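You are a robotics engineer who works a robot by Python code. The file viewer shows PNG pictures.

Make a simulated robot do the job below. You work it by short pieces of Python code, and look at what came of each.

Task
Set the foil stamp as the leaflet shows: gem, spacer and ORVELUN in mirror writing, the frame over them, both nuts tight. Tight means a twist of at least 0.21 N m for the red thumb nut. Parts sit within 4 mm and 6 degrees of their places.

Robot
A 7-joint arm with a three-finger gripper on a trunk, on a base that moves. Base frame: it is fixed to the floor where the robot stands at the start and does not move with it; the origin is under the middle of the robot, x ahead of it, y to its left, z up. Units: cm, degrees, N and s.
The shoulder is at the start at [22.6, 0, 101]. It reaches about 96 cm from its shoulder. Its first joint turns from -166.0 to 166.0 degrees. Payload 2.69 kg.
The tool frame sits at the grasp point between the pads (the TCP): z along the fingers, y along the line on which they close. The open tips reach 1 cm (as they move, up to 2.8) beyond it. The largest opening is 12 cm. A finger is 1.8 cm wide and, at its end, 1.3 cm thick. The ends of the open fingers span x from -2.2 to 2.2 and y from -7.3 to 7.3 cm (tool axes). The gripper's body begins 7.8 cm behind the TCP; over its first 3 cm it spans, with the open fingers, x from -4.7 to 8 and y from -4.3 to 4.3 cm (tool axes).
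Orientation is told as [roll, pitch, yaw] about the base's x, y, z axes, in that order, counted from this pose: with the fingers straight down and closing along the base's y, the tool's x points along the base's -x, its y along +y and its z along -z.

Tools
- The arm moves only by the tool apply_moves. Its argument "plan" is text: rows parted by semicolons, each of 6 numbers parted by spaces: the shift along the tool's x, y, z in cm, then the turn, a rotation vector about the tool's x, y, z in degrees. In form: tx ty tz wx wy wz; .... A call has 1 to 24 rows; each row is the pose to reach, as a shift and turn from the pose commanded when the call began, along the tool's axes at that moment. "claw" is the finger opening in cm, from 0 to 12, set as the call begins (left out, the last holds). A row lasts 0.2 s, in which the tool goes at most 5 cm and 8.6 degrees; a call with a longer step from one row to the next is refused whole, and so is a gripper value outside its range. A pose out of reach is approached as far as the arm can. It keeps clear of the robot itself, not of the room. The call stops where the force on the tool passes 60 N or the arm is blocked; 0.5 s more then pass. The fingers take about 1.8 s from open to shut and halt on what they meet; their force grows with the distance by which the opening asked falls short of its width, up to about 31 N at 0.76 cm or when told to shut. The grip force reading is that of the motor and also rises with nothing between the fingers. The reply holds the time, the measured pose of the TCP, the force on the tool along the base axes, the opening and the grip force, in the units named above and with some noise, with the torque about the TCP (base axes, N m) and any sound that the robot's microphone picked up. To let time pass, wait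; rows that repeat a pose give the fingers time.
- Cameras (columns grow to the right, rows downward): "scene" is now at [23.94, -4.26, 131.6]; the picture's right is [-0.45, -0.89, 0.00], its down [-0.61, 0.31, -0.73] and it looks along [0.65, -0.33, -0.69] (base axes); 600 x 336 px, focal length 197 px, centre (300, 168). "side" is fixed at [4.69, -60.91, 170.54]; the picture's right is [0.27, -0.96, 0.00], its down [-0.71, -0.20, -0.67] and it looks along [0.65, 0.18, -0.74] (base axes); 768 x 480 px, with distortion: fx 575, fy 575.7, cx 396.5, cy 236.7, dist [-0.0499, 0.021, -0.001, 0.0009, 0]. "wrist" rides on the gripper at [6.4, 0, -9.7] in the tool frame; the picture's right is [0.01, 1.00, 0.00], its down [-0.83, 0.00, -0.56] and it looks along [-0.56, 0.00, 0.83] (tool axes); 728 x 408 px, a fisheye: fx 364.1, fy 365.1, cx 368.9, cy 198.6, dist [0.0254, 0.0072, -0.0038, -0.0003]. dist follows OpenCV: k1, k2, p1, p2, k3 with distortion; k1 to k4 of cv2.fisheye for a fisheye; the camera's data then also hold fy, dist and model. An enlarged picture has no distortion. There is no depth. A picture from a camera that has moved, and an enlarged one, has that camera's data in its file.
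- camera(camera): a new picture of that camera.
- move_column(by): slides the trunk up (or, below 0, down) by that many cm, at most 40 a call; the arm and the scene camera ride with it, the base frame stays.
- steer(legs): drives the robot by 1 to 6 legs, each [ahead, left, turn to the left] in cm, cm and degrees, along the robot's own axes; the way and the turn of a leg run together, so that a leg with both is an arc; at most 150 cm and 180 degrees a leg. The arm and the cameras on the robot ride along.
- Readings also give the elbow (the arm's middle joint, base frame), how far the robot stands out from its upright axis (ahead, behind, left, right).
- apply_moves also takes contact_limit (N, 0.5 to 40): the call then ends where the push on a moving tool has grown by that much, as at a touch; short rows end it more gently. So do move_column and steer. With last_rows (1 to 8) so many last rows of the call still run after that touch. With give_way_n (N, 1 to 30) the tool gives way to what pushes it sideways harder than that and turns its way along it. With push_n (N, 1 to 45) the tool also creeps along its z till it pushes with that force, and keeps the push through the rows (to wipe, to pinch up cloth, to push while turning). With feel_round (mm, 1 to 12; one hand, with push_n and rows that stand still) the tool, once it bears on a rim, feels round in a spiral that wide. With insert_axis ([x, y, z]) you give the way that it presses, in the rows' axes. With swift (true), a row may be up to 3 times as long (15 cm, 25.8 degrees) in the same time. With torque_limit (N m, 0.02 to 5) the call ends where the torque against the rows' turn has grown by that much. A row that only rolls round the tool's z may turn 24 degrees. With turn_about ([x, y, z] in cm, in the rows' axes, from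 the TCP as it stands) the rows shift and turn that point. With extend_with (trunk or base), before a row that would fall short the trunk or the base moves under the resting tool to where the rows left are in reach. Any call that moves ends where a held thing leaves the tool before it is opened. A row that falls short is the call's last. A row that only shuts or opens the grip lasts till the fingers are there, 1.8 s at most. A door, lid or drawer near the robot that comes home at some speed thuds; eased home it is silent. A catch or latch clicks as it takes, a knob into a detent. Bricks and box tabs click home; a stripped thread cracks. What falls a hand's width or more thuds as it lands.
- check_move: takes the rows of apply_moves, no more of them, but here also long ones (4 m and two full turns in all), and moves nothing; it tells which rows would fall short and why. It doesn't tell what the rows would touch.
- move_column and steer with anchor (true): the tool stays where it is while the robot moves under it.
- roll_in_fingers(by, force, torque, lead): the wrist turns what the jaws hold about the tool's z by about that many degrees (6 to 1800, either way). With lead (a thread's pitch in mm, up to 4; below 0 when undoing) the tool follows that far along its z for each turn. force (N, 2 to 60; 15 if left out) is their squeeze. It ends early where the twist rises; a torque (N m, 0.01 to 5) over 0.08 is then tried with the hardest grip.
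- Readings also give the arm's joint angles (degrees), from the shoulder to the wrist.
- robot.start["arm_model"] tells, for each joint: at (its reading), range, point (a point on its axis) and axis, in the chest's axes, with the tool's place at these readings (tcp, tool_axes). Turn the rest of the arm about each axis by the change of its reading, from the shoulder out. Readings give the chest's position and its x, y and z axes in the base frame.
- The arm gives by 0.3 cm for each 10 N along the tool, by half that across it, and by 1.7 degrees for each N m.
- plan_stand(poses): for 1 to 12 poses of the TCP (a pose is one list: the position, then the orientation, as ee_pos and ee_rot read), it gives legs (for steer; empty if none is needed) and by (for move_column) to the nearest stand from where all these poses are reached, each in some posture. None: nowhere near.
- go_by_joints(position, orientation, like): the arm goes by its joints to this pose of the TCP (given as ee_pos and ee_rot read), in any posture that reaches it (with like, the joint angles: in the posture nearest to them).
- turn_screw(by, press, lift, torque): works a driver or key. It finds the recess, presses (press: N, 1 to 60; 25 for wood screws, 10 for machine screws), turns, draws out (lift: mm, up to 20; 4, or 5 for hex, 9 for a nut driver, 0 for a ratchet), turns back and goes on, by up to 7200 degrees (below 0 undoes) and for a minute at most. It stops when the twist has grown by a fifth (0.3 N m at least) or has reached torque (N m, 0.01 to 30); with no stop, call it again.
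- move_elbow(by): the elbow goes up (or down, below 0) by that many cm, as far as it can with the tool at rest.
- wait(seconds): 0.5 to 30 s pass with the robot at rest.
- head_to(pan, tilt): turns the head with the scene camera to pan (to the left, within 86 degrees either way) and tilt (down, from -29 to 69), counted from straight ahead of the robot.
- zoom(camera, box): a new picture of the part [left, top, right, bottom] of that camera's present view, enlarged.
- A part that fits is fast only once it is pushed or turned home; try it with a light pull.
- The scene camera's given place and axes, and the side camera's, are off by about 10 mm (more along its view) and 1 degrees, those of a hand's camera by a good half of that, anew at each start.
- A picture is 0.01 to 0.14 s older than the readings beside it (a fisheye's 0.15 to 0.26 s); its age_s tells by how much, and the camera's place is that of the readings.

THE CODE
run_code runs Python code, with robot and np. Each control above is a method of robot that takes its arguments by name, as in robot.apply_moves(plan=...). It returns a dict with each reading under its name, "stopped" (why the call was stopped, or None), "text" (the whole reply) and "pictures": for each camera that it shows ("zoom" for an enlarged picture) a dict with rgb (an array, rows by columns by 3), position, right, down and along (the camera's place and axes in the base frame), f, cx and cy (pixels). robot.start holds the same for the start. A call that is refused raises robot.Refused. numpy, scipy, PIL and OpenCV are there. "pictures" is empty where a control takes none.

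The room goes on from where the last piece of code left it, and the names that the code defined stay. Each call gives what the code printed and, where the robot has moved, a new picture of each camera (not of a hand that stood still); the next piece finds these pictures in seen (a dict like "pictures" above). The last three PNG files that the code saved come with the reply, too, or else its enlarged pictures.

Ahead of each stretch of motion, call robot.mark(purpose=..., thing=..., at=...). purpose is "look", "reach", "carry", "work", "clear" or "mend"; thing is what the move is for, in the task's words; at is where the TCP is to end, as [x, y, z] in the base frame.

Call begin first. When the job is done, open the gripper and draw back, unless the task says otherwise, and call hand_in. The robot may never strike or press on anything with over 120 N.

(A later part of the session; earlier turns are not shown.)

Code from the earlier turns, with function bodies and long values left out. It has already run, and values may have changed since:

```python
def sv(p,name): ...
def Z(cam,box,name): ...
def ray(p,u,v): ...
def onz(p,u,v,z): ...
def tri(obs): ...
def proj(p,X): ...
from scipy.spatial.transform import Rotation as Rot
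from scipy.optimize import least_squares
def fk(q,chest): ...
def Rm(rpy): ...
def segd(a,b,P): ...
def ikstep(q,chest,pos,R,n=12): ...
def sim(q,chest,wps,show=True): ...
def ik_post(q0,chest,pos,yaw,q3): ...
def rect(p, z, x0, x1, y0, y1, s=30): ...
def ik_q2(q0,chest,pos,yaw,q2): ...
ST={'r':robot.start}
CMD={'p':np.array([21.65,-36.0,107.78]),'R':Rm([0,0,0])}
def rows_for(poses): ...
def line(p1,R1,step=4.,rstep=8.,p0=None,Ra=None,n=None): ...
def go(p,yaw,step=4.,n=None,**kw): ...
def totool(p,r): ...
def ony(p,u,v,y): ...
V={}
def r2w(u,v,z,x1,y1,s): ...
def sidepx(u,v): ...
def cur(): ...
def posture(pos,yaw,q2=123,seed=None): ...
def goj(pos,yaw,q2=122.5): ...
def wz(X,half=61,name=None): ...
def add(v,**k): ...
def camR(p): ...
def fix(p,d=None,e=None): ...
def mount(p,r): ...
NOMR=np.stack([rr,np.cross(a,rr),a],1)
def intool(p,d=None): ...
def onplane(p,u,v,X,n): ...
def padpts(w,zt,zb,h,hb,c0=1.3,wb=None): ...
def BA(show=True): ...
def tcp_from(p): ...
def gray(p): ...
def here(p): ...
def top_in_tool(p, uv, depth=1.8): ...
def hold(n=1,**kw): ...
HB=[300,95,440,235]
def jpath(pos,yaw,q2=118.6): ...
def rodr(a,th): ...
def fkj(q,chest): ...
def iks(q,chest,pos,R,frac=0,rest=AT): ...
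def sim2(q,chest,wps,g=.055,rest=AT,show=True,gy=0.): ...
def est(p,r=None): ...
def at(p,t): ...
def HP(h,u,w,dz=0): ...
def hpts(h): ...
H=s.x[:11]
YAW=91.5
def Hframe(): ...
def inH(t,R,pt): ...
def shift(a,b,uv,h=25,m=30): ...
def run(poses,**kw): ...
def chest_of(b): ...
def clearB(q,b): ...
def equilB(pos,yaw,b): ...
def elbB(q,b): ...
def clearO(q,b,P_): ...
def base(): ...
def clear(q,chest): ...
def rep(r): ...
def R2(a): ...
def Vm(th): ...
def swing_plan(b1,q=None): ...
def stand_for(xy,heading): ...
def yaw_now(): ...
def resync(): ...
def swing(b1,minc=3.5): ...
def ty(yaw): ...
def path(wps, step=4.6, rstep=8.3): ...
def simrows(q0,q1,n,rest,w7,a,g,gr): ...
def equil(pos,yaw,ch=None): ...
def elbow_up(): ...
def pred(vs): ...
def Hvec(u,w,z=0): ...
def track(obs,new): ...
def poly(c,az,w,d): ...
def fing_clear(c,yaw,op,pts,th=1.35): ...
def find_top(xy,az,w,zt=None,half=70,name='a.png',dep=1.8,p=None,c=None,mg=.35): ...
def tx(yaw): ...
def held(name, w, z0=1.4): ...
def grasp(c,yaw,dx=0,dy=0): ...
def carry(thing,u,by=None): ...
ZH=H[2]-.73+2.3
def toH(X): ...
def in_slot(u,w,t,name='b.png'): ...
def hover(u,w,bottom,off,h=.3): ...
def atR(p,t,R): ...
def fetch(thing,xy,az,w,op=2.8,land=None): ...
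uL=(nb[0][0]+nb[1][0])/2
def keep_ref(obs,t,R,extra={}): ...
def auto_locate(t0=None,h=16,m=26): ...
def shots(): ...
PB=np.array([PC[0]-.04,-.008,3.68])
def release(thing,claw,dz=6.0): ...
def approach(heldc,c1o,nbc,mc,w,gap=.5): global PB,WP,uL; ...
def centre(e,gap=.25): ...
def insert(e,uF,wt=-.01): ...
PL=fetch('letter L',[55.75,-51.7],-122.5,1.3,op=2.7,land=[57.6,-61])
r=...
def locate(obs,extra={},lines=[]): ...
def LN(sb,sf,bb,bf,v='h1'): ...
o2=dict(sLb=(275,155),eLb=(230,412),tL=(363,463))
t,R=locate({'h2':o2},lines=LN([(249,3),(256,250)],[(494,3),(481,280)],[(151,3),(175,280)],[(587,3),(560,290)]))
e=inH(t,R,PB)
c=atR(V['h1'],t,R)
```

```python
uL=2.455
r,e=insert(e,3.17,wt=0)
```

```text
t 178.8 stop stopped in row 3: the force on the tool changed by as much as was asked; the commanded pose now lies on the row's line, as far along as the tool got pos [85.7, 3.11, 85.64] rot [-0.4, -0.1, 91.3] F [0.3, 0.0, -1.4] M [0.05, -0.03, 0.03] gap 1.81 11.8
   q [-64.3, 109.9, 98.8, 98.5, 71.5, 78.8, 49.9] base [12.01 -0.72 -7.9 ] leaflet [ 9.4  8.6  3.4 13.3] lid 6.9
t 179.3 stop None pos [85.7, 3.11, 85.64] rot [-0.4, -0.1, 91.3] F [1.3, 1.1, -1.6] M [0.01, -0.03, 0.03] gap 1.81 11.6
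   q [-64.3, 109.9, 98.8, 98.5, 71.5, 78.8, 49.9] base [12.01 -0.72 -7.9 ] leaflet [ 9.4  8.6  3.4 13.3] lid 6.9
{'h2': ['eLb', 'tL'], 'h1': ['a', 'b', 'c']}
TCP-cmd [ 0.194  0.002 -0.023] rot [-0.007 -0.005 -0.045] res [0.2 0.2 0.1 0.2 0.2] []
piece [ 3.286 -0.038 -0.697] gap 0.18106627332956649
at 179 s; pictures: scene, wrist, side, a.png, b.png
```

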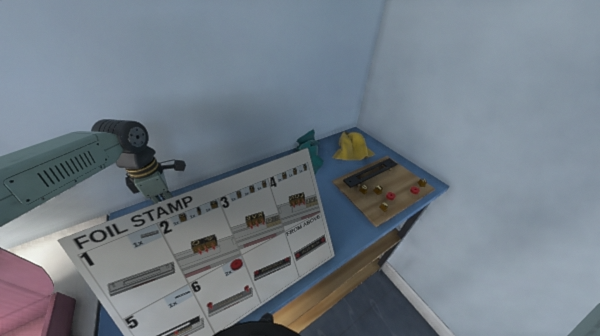

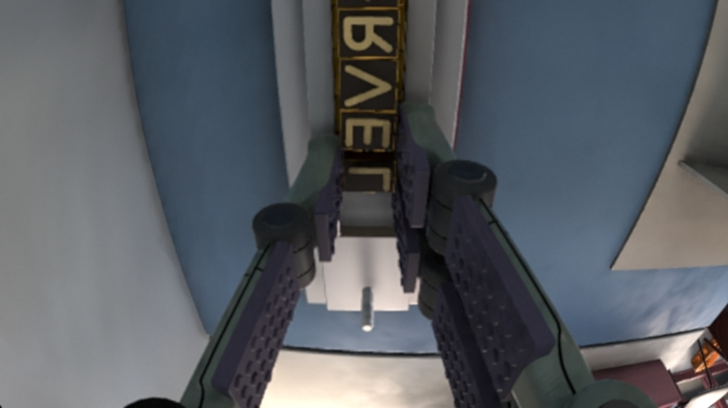

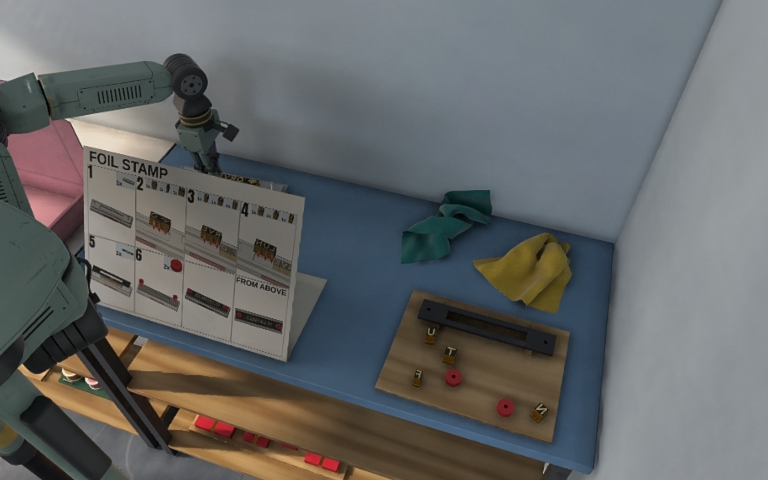

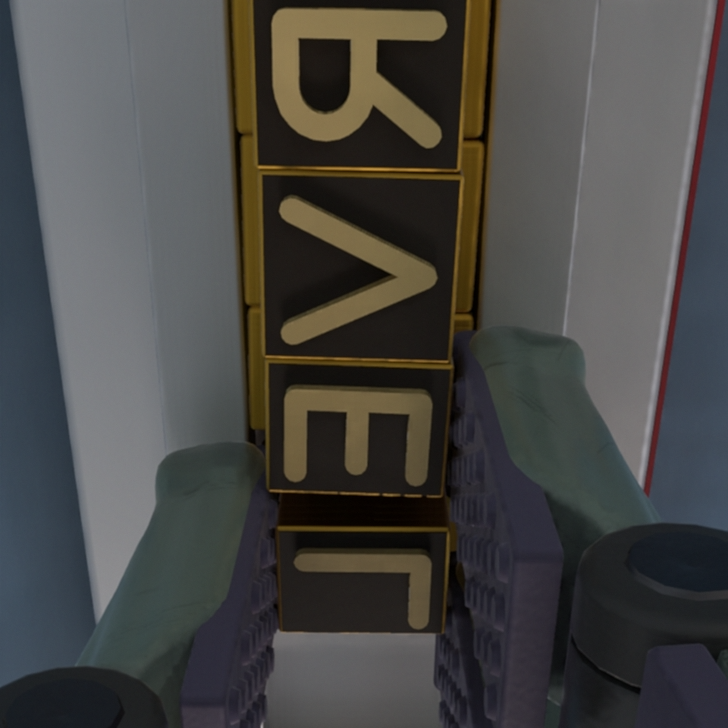

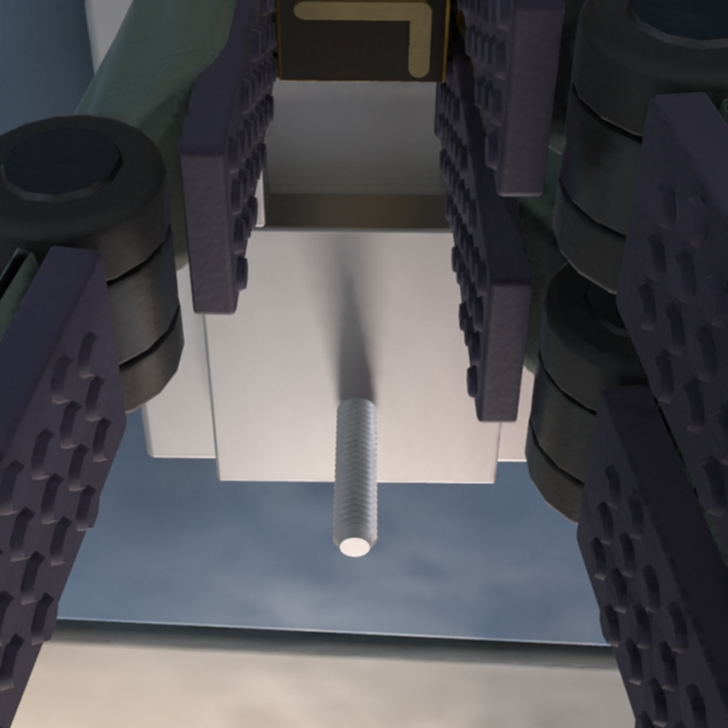

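```python
r=release('letter L',2.7)
PU=fetch('letter U',[59.95,-52.6],5.8,1.6,op=2.35,land=[58.6,-60])
```

```text
t 180.6 stop None pos [85.64, 3.06, 91.64] rot [-0.4, -0.1, 91.3] F [-0.4, -0.2, 0.1] M [0.0, 0.0, 0.0] gap 2.65 0.0
   q [-65.2, 109.5, 89.8, 96.5, 70.9, 87.8, 49.8] base [12.01 -0.72 -7.9 ] leaflet [ 9.9  9.2  5.3 13.2] lid 8.2
t 181.6 stop None pos [85.62, 3.04, 91.6] rot [-0.3, -0.2, 91.4] F [0.4, -0.2, -0.6] M [0.01, 0.0, 0.03] gap 2.65 0.0
   q [-63.7, 122.2, 102.0, 96.4, 58.6, 76.4, 55.3] base [12.01 -0.72 -7.9 ] leaflet [12.7 12.3  8.3 13.2] lid 12.6
[ -2.387 -18.673 -45.   ] [10.039  8.539  3.946 14.528]
leg [ -4.98  -22.884] -37.1 clr [11.909 10.479  5.976  5.12 ] tcp [[85.6, 3.1], [83.6, -10.7], [79.8, -24.1], [74.3, -37.0], [67.2, -49.0], [58.6, -60.0]]
steer None
t 184.3 stop None pos [58.04, -60.88, 91.76] rot [-0.2, -0.3, 53.8] F [-1.0, -0.5, 0.4] M [0.05, -0.04, 0.05] gap 2.65 0.1
   q [-63.6, 122.2, 101.9, 96.3, 58.8, 76.5, 55.2] base [ -2.79 -18.5  -45.5 ] leaflet [19.1 17.6 15.6 22.7] lid 55.1
t 186.6 stop None pos [60.13, -52.41, 86.41] rot [-0.4, -0.1, 95.7] F [0.0, -0.1, -0.6] M [0.0, 0.0, 0.02] gap 2.37 0.1
   q [-76.3, 108.7, 95.2, 102.4, 73.0, 81.1, 14.9] base [ -2.8 -18.5 -45.5] leaflet [15.  13.5  7.3 14.2] lid 46.1
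t 187.1 stop None pos [60.13, -52.43, 86.42] rot [-0.4, 0.0, 95.6] F [-0.7, 0.1, 0.5] M [-0.01, 0.0, -0.01] gap 2.37 0.1
   q [-76.2, 108.7, 95.2, 102.4, 73.0, 81.1, 14.9] base [ -2.8 -18.5 -45.5] leaflet [15.  13.5  7.4 14.3] lid 46.1
top [ 59.84  -52.777] az 4.5 w 1.53 d 1.72
at 187 s; pictures: scene, wrist, side, c.png, a.png, b.png
```

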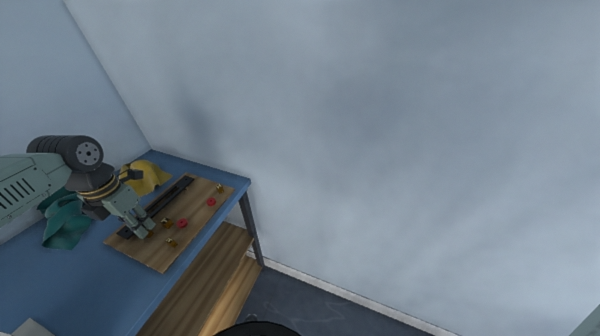

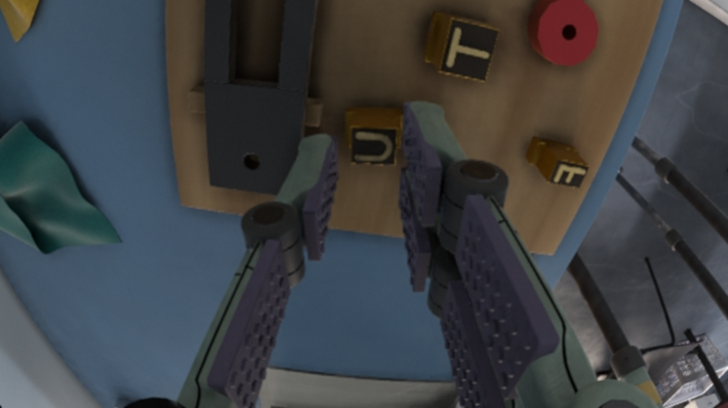

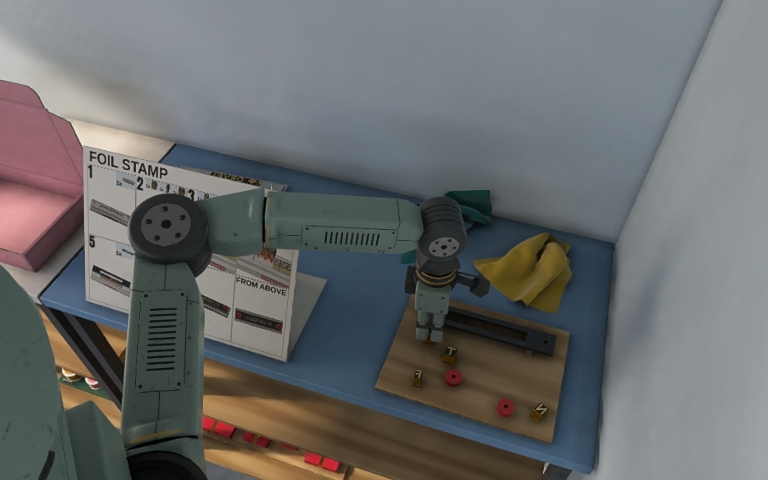

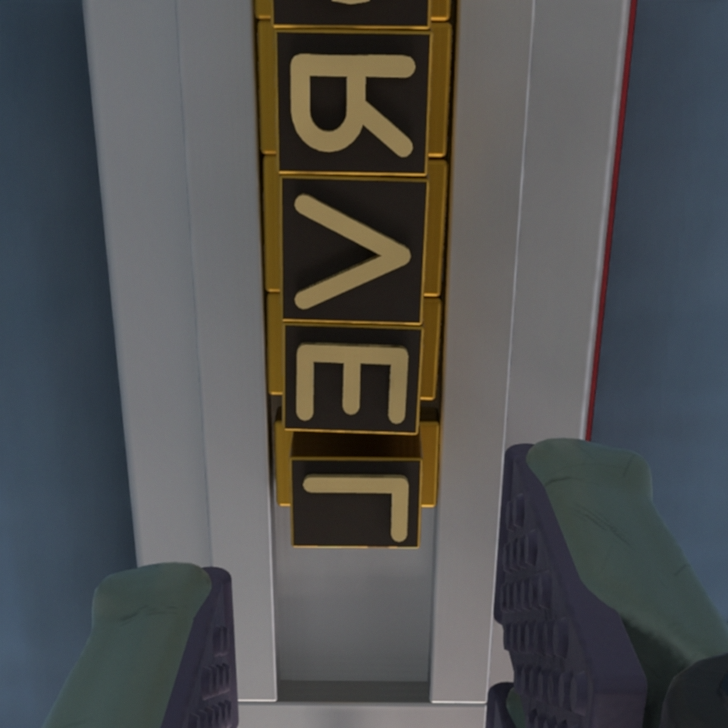

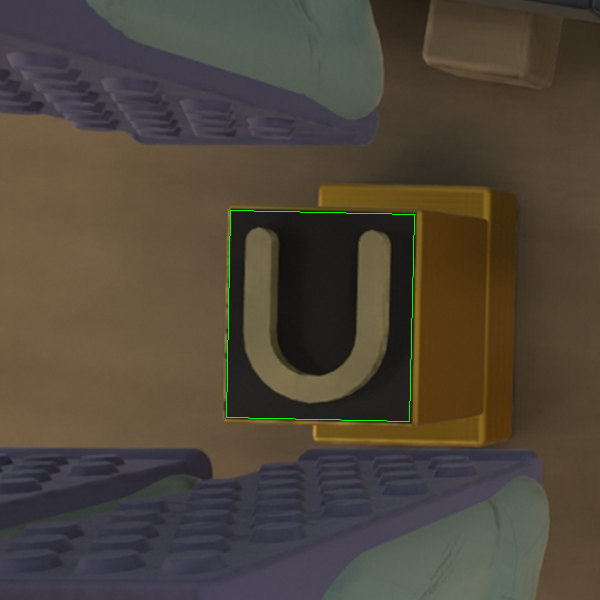

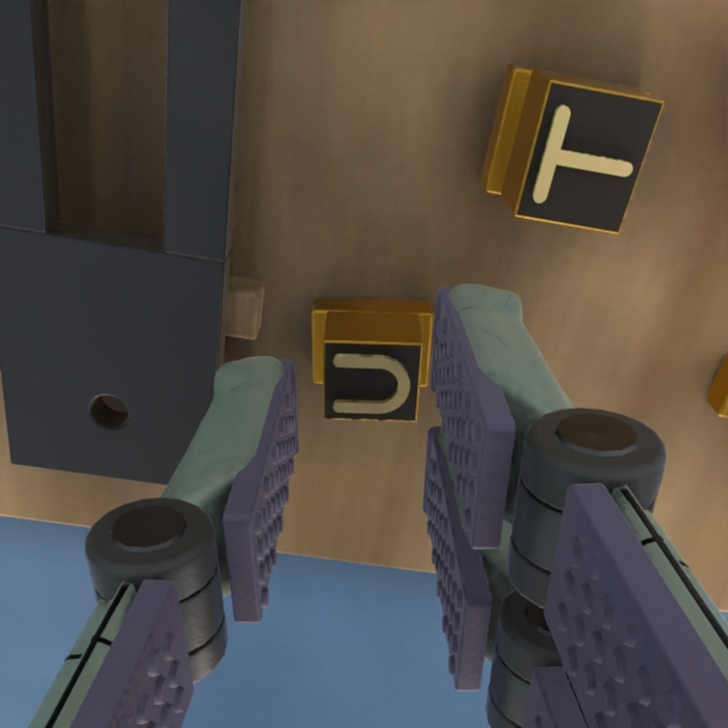

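```python
V['fr0']=here(robot.zoom(camera='wrist',box=[160,20,360,220])['pictures']['zoom'])
r=grasp(PU[0],94.6,-.17,0)
V['fr1']=here(Z('wrist',[150,40,350,240],'b.png'))
V['held']=Z('wrist',HB,'c.png')
if 1.7<r['finger_gap']<1.9:r=carry('letter U',5.9,by=-1)
```

```text
t 188.3 stop None pos [60.11, -52.51, 84.72] rot [-0.3, 0.0, 94.5] F [-0.1, 0.6, 0.2] M [0.02, -0.02, -0.01] gap 2.37 0.1
   q [-76.0, 107.4, 96.6, 103.0, 74.6, 79.9, 15.2] base [ -2.8 -18.5 -45.5] leaflet [14.3 12.8  6.7 14.3] lid 45.8
t 189.1 stop None pos [60.09, -52.5, 84.7] rot [-0.4, 0.1, 94.6] F [0.6, 0.9, 0.6] M [0.01, 0.0, -0.01] gap 1.78 12.2
   q [-76.0, 107.4, 96.7, 103.1, 74.7, 79.8, 15.2] base [ -2.8 -18.5 -45.5] leaflet [14.3 12.8  6.7 14.3] lid 45.8
t 189.6 stop None pos [60.09, -52.5, 84.7] rot [-0.3, 0.0, 94.5] F [-0.1, 0.6, 0.0] M [0.0, 0.04, 0.03] gap 1.78 12.1
   q [-76.0, 107.4, 96.7, 103.0, 74.6, 79.8, 15.2] base [ -2.8 -18.5 -45.5] leaflet [14.3 12.8  6.6 14.3] lid 45.8
carry point [ 59.239 -59.171]
t 191.7 stop None pos [59.38, -59.23, 91.63] rot [0.1, -0.3, 52.8] F [0.5, 1.2, -0.9] M [0.0, 0.01, 0.02] gap 1.78 11.4
   q [-66.8, 108.3, 89.0, 95.4, 72.0, 89.4, 53.1] base [ -2.8 -18.5 -45.5] leaflet [13.2 11.7  9.6 21. ] lid 49.6
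t 192.9 stop None pos [59.43, -59.23, 91.62] rot [-0.1, -0.3, 52.9] F [0.5, 0.1, -0.7] M [-0.03, 0.04, 0.04] gap 1.78 12.0
   q [-64.7, 123.9, 104.4, 95.3, 56.7, 75.1, 59.9] base [ -2.8 -18.5 -45.5] leaflet [20.1 18.6 15.5 21.1] lid 55.2
leg [ 5.182 22.44 ] 38.5 clr [13.325 11.89   6.173  4.697] tcp [[59.2, -59.2], [67.9, -47.8], [74.9, -35.4], [80.3, -22.2], [83.8, -8.4], [85.4, 5.8]]
steer None
t 196.8 stop None pos [85.64, 5.87, 91.65] rot [-0.3, -0.6, 91.3] F [0.4, 0.3, -0.4] M [-0.02, 0.0, 0.0] gap 1.78 12.3
   q [-66.0, 119.5, 99.5, 95.6, 61.5, 79.0, 57.2] base [11.59 -0.58 -7.  ] leaflet [13.4 13.1  7.8 12.6] lid 10.4
c1 {'sLb': (313, 335), 'sLf': (409, 335), 'jLb': (277, 334), 'jLf': (445, 335), 'eLb': (288, 499), 'eLf': (434, 500), 'tL': (360, 499), 'fLb': (314, 324), 'fLf': (408, 325)}
at 197 s; pictures: scene, wrist, side, b.png, c.png, a.png
```

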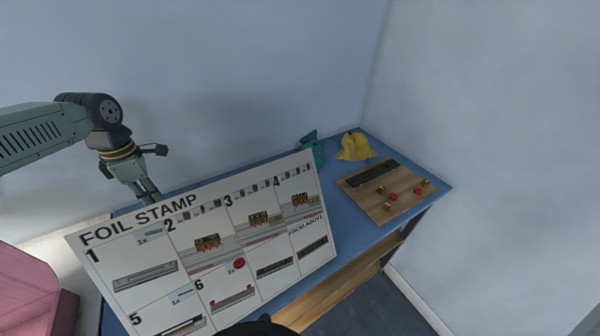

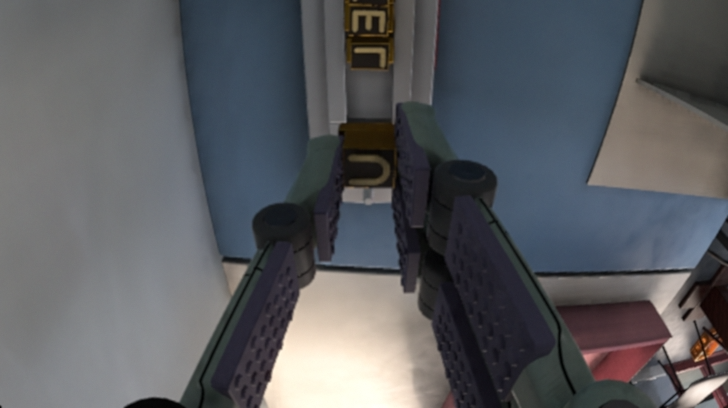

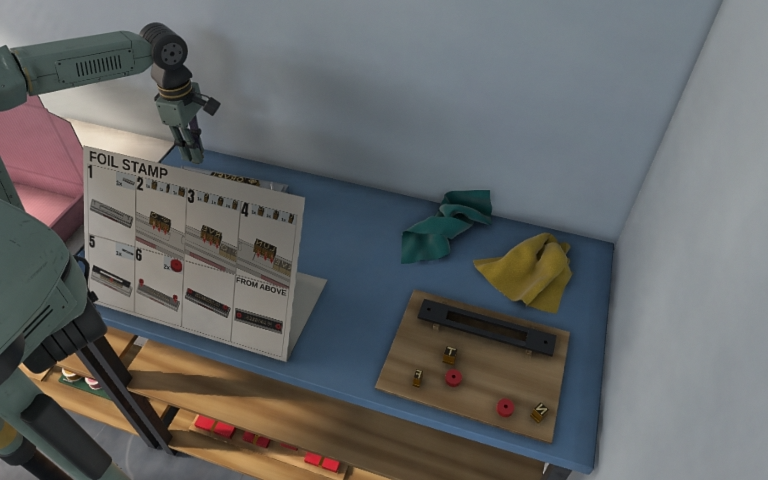

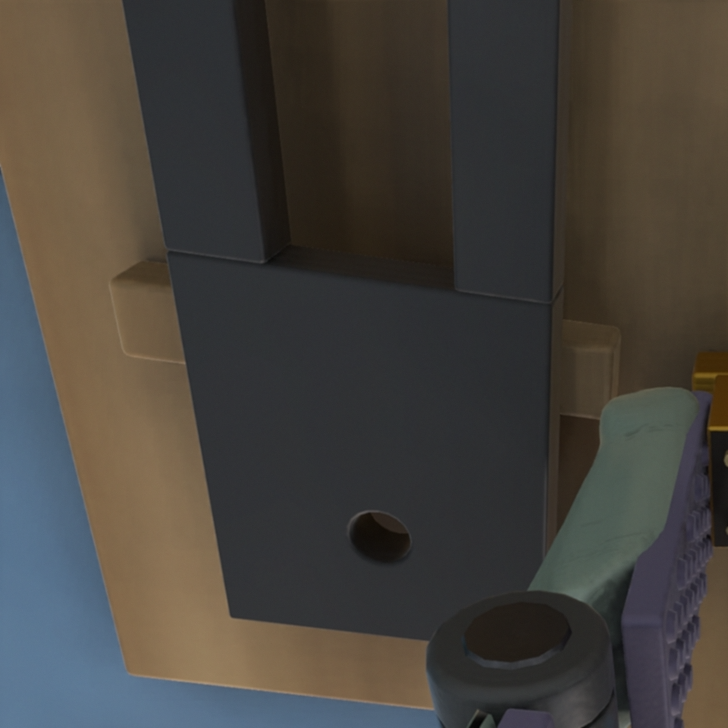

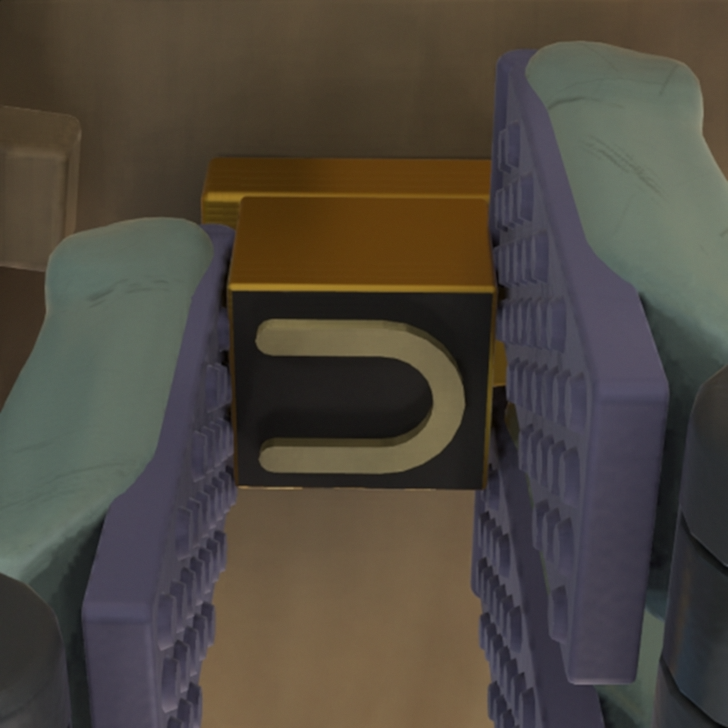

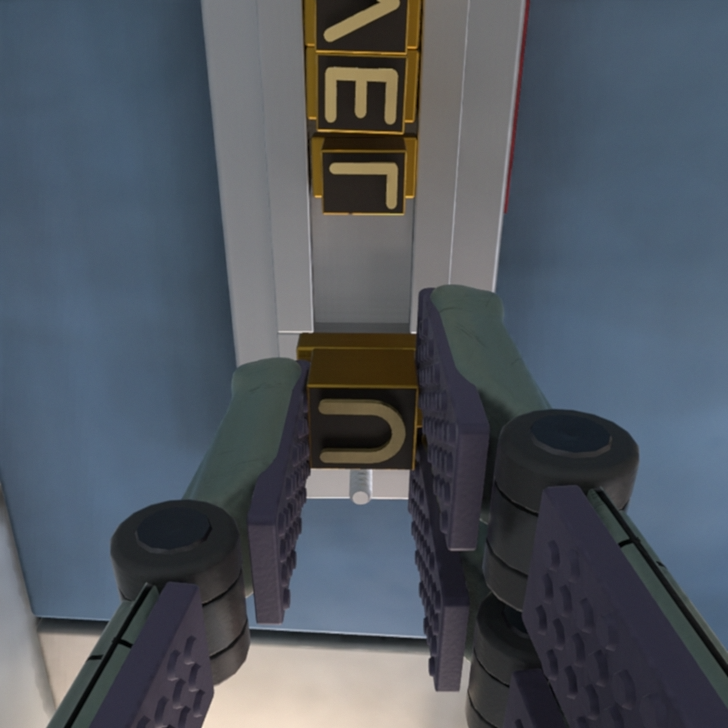

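```python
def approach(heldc,c1o,nbc,w,gap=.5,wo=-.22,h=.38):
    global PB,uL,WP
    P_=top_in_tool(V['held'],heldc);PC=P_.mean(0)
    c=intool(V['held']);z0=.5*PC[2]+.5*1.3;x0=np.mean([onz(c,*uv,z0)[0] for uv in heldc[:2]])
    PB=np.array([x0-w/2+.015,-.008,z0+2.28]);WP=w;print('PB',PB)
    t,R=locate({'c1':c1o});c=atR(V['c1'],t,R);nb=[toH(onz(c,*uv,ZH)) for uv in nbc];print(nb);uL=(nb[0][0]+nb[1][0])/2
    ST['off']=t-CMD['p'];hover(uL+gap+w/2+PB[0],wo,PB[2],ST['off'],h=h)
approach([(227,287),(497,290),(488,490),(235,488)],dict(sLb=(313,333),sLf=(410,333),jLb=(277,332),tL=(361,498)),[(322,213),(405,215)],1.6,gap=.55)
```

```text
centre [ 0.21  -0.014  1.312] width 1.5729175164813969 ang 0.0765252682465498 -0.37401871092390165
PB [ 0.214 -0.008  3.586]
TCP-cmd [ 0.016  0.079 -0.055] rot [ 0.003  0.01  -0.013] res [0.4 0.2 0.6 0.6] []
[array([3.91, 0.85, 1.57]), array([ 3.944, -0.946,  1.57 ])]
t 197.6 stop None pos [85.55, 5.46, 86.91] rot [-0.3, -0.6, 91.3] F [0.6, 0.7, -1.0] M [-0.02, 0.01, -0.02] gap 1.78 11.8
   q [-66.1, 109.3, 96.1, 98.0, 72.1, 81.7, 52.0] base [11.59 -0.58 -7.  ] leaflet [11.  10.5  4.1 12.5] lid 6.3
t 198.1 stop None pos [85.54, 5.49, 86.91] rot [-0.3, -0.6, 91.3] F [-0.4, 0.1, -0.7] M [0.0, -0.03, 0.01] gap 1.78 12.2
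   q [-66.2, 109.3, 96.2, 98.0, 72.1, 81.7, 52.1] base [11.59 -0.58 -7.  ] leaflet [11.  10.6  4.1 12.5] lid 6.2
h1 {'sLb': (253, 590), 'sLf': (440, 591), 'jLb': (184, 590), 'jLf': (510, 592), 'fLb': (257, 563), 'fLf': (438, 564)}
h2 {'sLb': (252, 38), 'sLf': (441, 40), 'jLb': (183, 38), 'jLf': (510, 40), 'eLb': (209, 322), 'eLf': (486, 324), 'tL': (344, 361), 'fLb': (256, 11), 'fLf': (438, 12)}
at 198 s; pictures: scene, wrist, side, a.png, b.png
```

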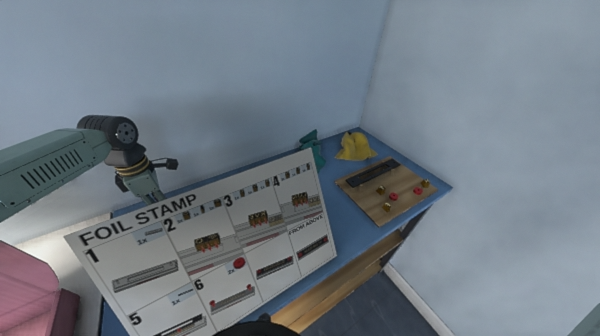

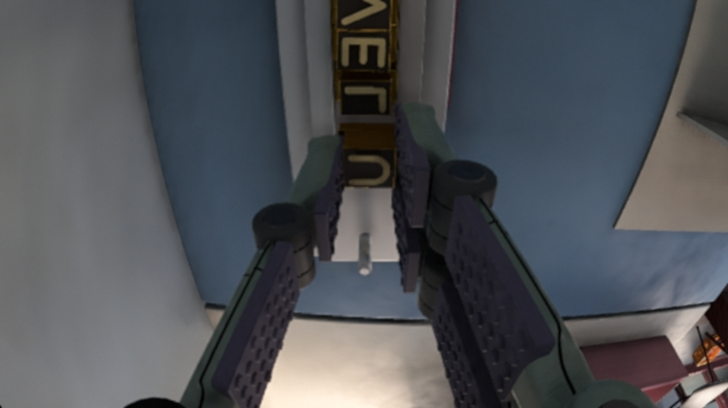

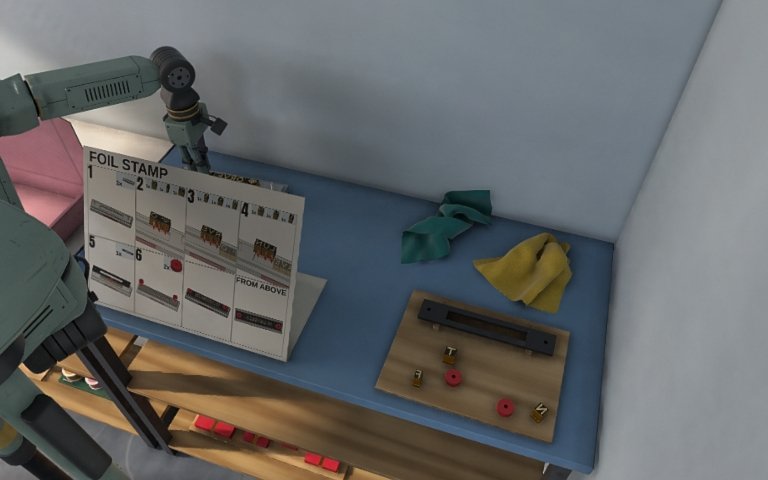

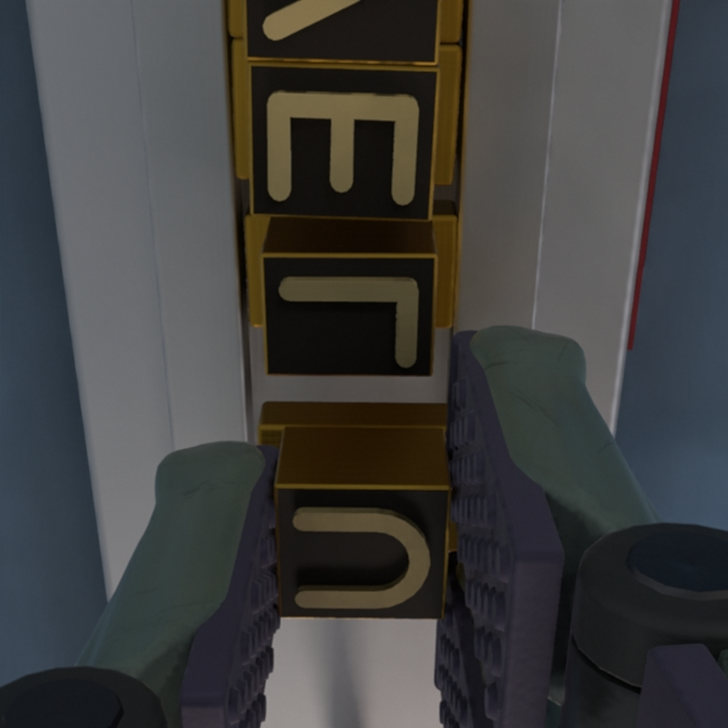

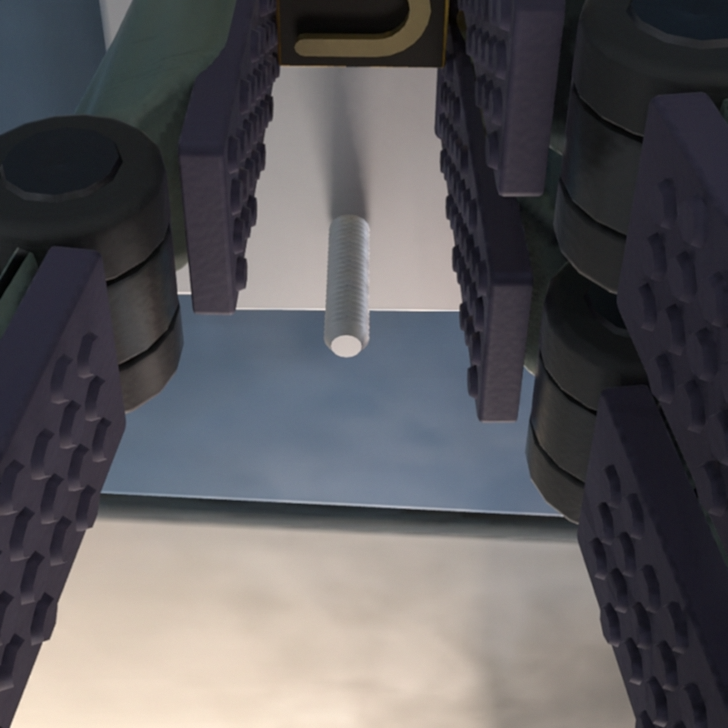

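```python
def resync():
    r=ST['r'];pc,Rc=tcp_from(robot.camera(camera='wrist')['pictures']['wrist'])
    CMD['p']=np.mean([r['ee_pos'],pc],0);CMD['R']=Rm(r['ee_rot'])
EX=dict(ve=HP(H,.85,.03,1.57))
t,R=locate({'h2':dict(tL=(346,346)),'h1':dict(ve=(343,63))},EX,lines=LN([(224,3),(245,400)],[(471,3),(457,300)],[(133,3),(173,420)],[(556,3),(536,300)]))
e=inH(t,R,PB);print(e,'gap',e[0]-WP/2-uL);ST['off']=t-CMD['p']
c=atR(V['h1'],t,R);print([toH(onz(c,*uv,ZH)) for uv in[(266,375),(433,376),(251,215),(433,220)]])
keep_ref({'h2':dict(tL=(346,346)),'h1':dict(a=(247,63),b=(439,66),c=(275,100),d=(410,103))},t,R,dict(a=[0,0,ZH],b=[0,0,ZH],c=[0,0,ZH+.13],d=[0,0,ZH+.13]))
def move_piece(t,R,uwz,Rn,**kw):
    tn=HP(H,*uwz)-Rn@PB;Rc=Rn@R.T@CMD['R']
    run([(CMD['p']+tn-t,Rc)],**kw);rep(robot.wait(seconds=0.5));shots()
    t,R=auto_locate();e=inH(t,R,PB);print(e,'gap',e[0]-WP/2-uL);return t,R,e
if abs(e[1])<.4 and .1<e[2]<.7:t,R,e=move_piece(t,R,[uL+.8+.35,-.04,.22],Rm([-.3,0,YAW]))
```

```text
TCP-cmd [0.026 0.144 0.142] rot [-0.014  0.039 -0.003] res [0.4 1.5] [ 0.3  0.5 -0.4 -0.8  0.9 -0.6  2.9 -0.6]
[ 5.37  -0.186  0.576] gap 0.6431490091120224
[array([3.878, 0.855, 1.57 ]), array([ 3.879, -0.933,  1.57 ]), array([2.22 , 0.936, 1.57 ]), array([ 2.259, -0.872,  1.57 ])]
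t 199.2 stop None pos [85.72, 5.07, 86.41] rot [-0.3, 0.2, 91.8] F [-0.1, 0.4, -0.7] M [0.02, 0.02, -0.01] gap 1.78 11.7
   q [-65.8, 108.8, 96.4, 97.9, 72.2, 81.0, 51.4] base [11.59 -0.58 -7.  ] leaflet [10.8 10.3  3.9 12.6] lid 6.0
t 199.7 stop None pos [85.72, 5.08, 86.41] rot [-0.3, 0.2, 91.8] F [-0.4, -0.7, -0.2] M [-0.04, -0.03, -0.01] gap 1.78 12.1
   q [-65.8, 108.7, 96.4, 97.9, 72.2, 81.0, 51.4] base [11.59 -0.58 -7.  ] leaflet [10.7 10.2  3.8 12.6] lid 6.0
{'h2': ['tL'], 'h1': ['a', 'b', 'c', 'd']}
TCP-cmd [0.071 0.013 0.076] rot [ 0.015 -0.001  0.019] res [0.2 0.5 0.2 0.2 0.6] []
[4.926 0.007 0.155] gap 0.19903418368211945
at 200 s; pictures: scene, wrist, side, a.png, b.png
```

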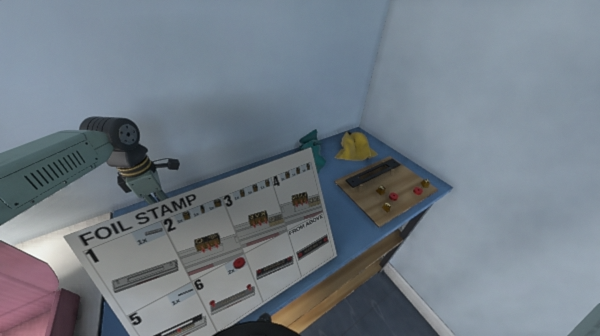

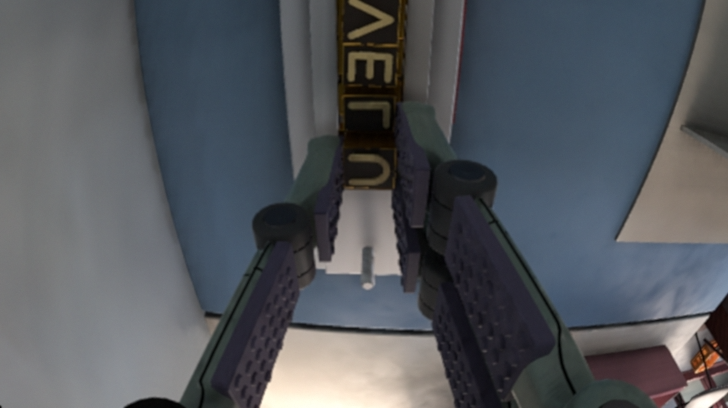

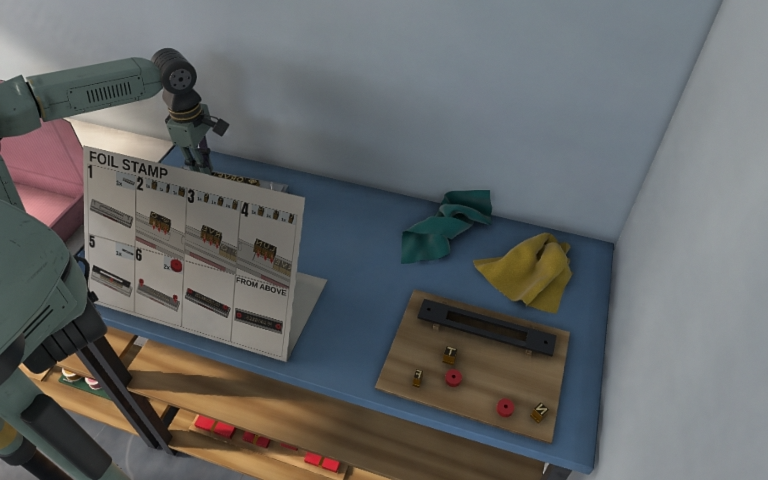

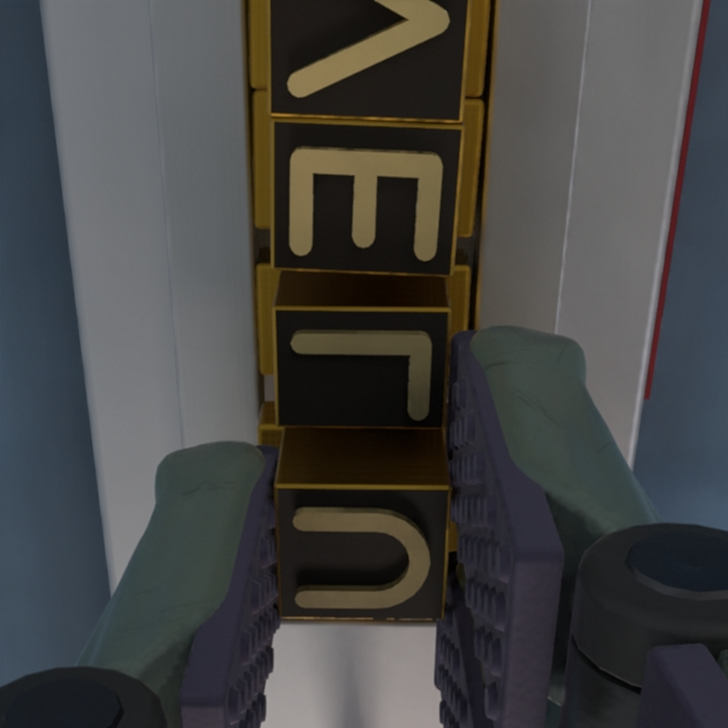

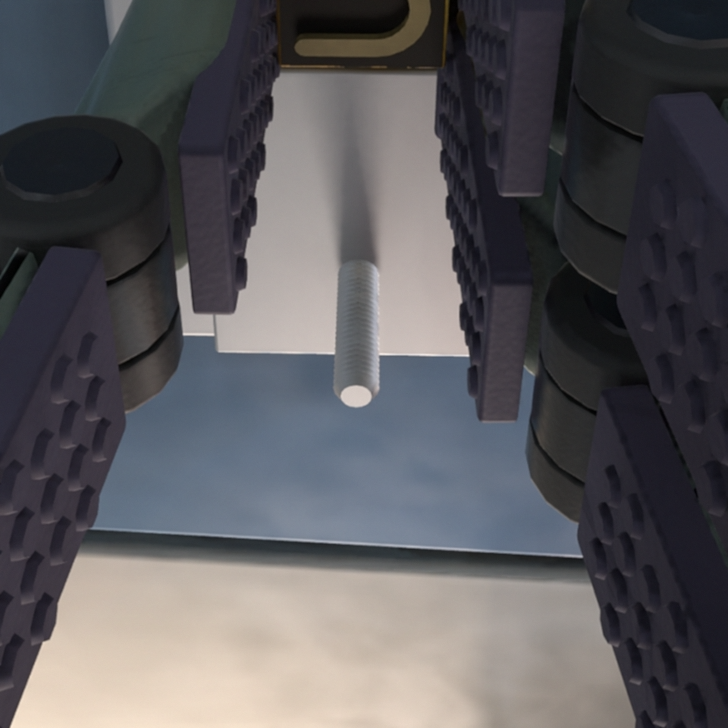

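```python
r,e=insert(e,4.27,wt=0)
```

```text
t 200.9 stop None pos [85.77, 4.56, 85.69] rot [-0.4, 0.1, 91.7] F [-0.2, 1.5, 1.0] M [0.05, 0.02, -0.01] gap 1.78 12.6
   q [-65.1, 108.2, 97.1, 98.3, 73.0, 80.4, 50.4] base [11.59 -0.58 -7.  ] leaflet [10.3  9.8  3.4 12.7] lid 5.8
t 201.4 stop None pos [85.77, 4.56, 85.69] rot [-0.4, 0.1, 91.6] F [0.2, 1.6, 0.0] M [0.0, 0.0, 0.02] gap 1.78 12.1
   q [-65.1, 108.3, 97.1, 98.3, 73.0, 80.4, 50.4] base [11.59 -0.58 -7.  ] leaflet [10.3  9.8  3.4 12.7] lid 5.9
{'h2': ['tL'], 'h1': ['a', 'b', 'c', 'd']}
TCP-cmd [0.074 0.102 0.078] rot [-0.008  0.02  -0.013] res [0.8 2.4 1.5 1.2 2.1] []
piece [ 4.371  0.001 -0.749] gap -0.35607562643879564
at 201 s; pictures: scene, wrist, side, a.png, b.png
```

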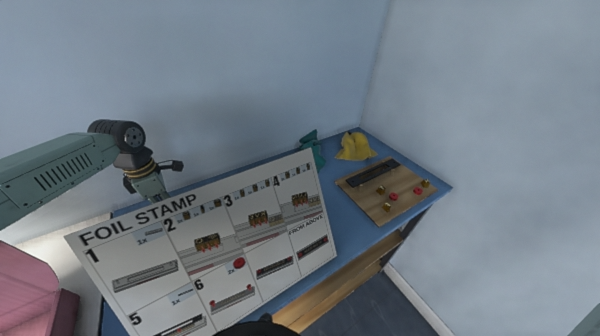

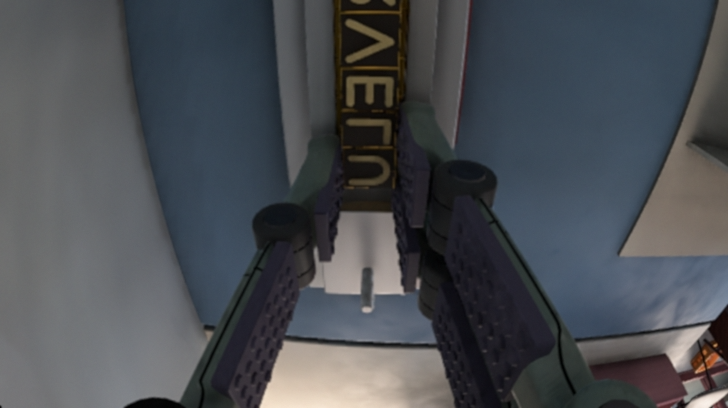

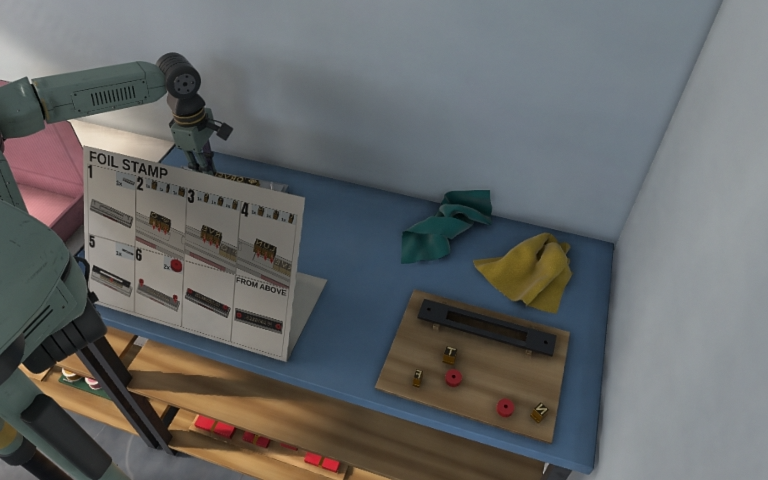

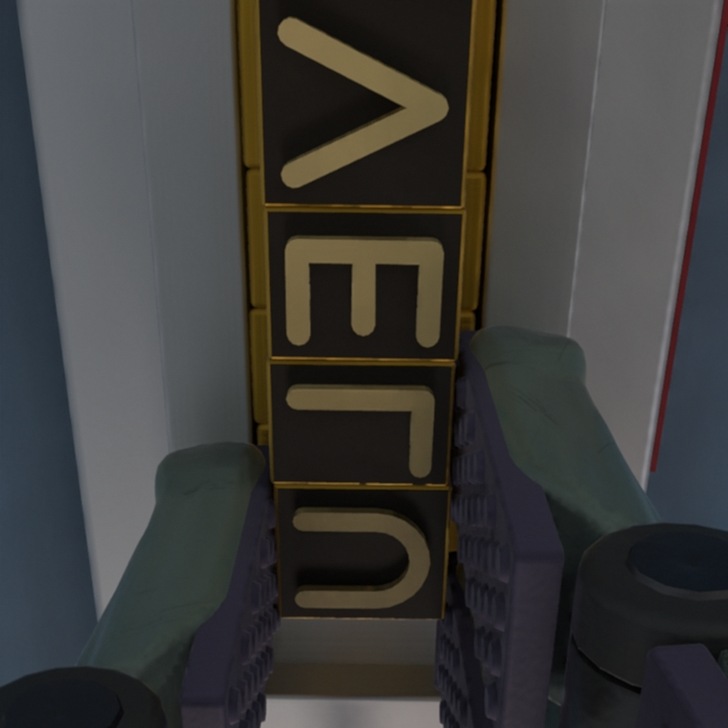

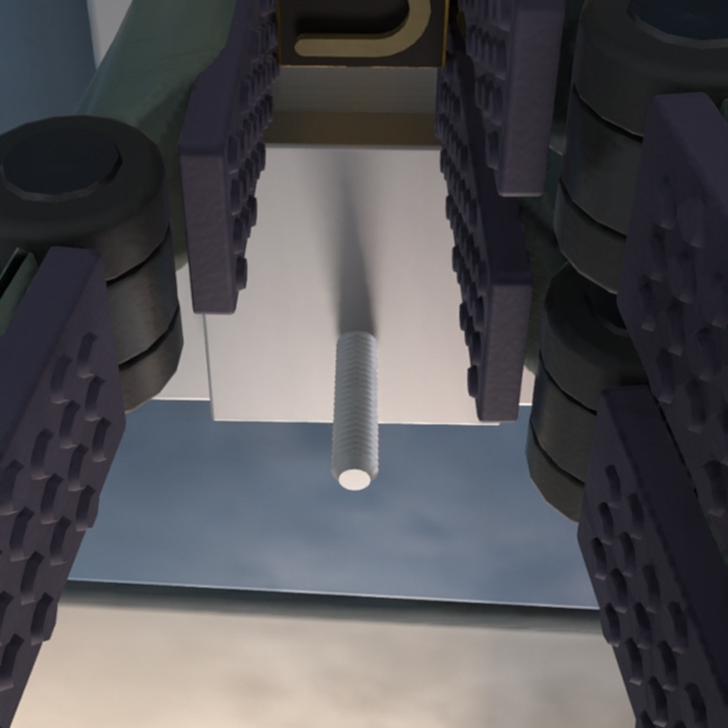

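```python
r=run([(CMD['p']+Hvec(.14,0,0),CMD['R'])])
r=release('letter U',2.7)
PN=fetch('letter N',[50.6,-73.35],-32.5,1.8,op=2.7,land=[54.5,-66])
```

```text
t 201.7 stop None pos [85.77, 4.56, 85.69] rot [-0.4, 0.1, 91.6] F [0.3, 0.6, 0.7] M [0.03, 0.0, -0.01] gap 1.78 11.9
   q [-65.1, 108.3, 97.1, 98.3, 73.0, 80.4, 50.4] base [11.59 -0.58 -7.  ] leaflet [10.3  9.8  3.4 12.7] lid 5.9
t 203.0 stop None pos [85.84, 4.65, 91.75] rot [-0.5, 0.2, 91.7] F [0.3, -0.8, -0.1] M [0.02, 0.0, -0.03] gap 2.68 0.0
   q [-65.8, 109.7, 89.9, 95.9, 70.6, 87.7, 51.3] base [11.59 -0.58 -7.  ] leaflet [11.1 10.5  5.7 12.7] lid 7.7
t 204.2 stop None pos [85.85, 4.63, 91.72] rot [-0.4, 0.1, 91.7] F [-0.2, 0.1, -0.7] M [-0.02, 0.0, 0.02] gap 2.68 0.1
   q [-63.8, 123.9, 103.9, 95.8, 56.7, 74.9, 57.7] base [11.59 -0.58 -7.  ] leaflet [13.9 13.7  8.7 12.8] lid 12.3
[ -7.046 -24.4   -45.   ] [12.706 11.206 17.872 35.746]
leg [ -6.425 -30.128] -38.0 clr [13.361 11.962  6.099  4.588] tcp [[85.7, 4.5], [83.3, -11.0], [78.9, -26.1], [72.6, -40.4], [64.4, -53.8], [54.5, -66.0]]
steer None
t 208.0 stop None pos [54.14, -66.41, 91.68] rot [-0.4, 0.0, 53.3] F [0.8, 0.3, -0.2] M [-0.01, -0.03, 0.01] gap 2.68 0.1
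   q [-63.9, 123.8, 103.7, 95.9, 56.8, 75.0, 57.7] base [ -6.72 -25.1  -45.4 ] leaflet [23.5 22.  21.6 28.9] lid 62.8
t 209.0 stop None pos [50.54, -73.6, 86.4] rot [0.0, 0.1, 57.4] F [0.6, -0.5, 0.2] M [-0.05, -0.03, -0.02] gap 2.68 0.0
   q [-55.2, 109.3, 97.8, 95.5, 71.3, 80.7, 39.5] base [ -6.72 -25.1  -45.4 ] leaflet [17.2 15.7 20.6 36.2] lid 62.5
t 209.5 stop None pos [50.5, -73.52, 86.5] rot [0.0, 0.1, 57.4] F [-0.9, -0.6, -0.3] M [0.0, -0.01, 0.0] gap 2.68 0.0
   q [-55.3, 109.3, 97.8, 95.7, 71.3, 80.7, 39.5] base [ -6.72 -25.1  -45.4 ] leaflet [17.2 15.7 20.6 36.2] lid 62.4
top [ 50.674 -73.004] az -33.6 w 1.71 d 1.70
at 209 s; pictures: scene, wrist, side, c.png, a.png, b.png
```

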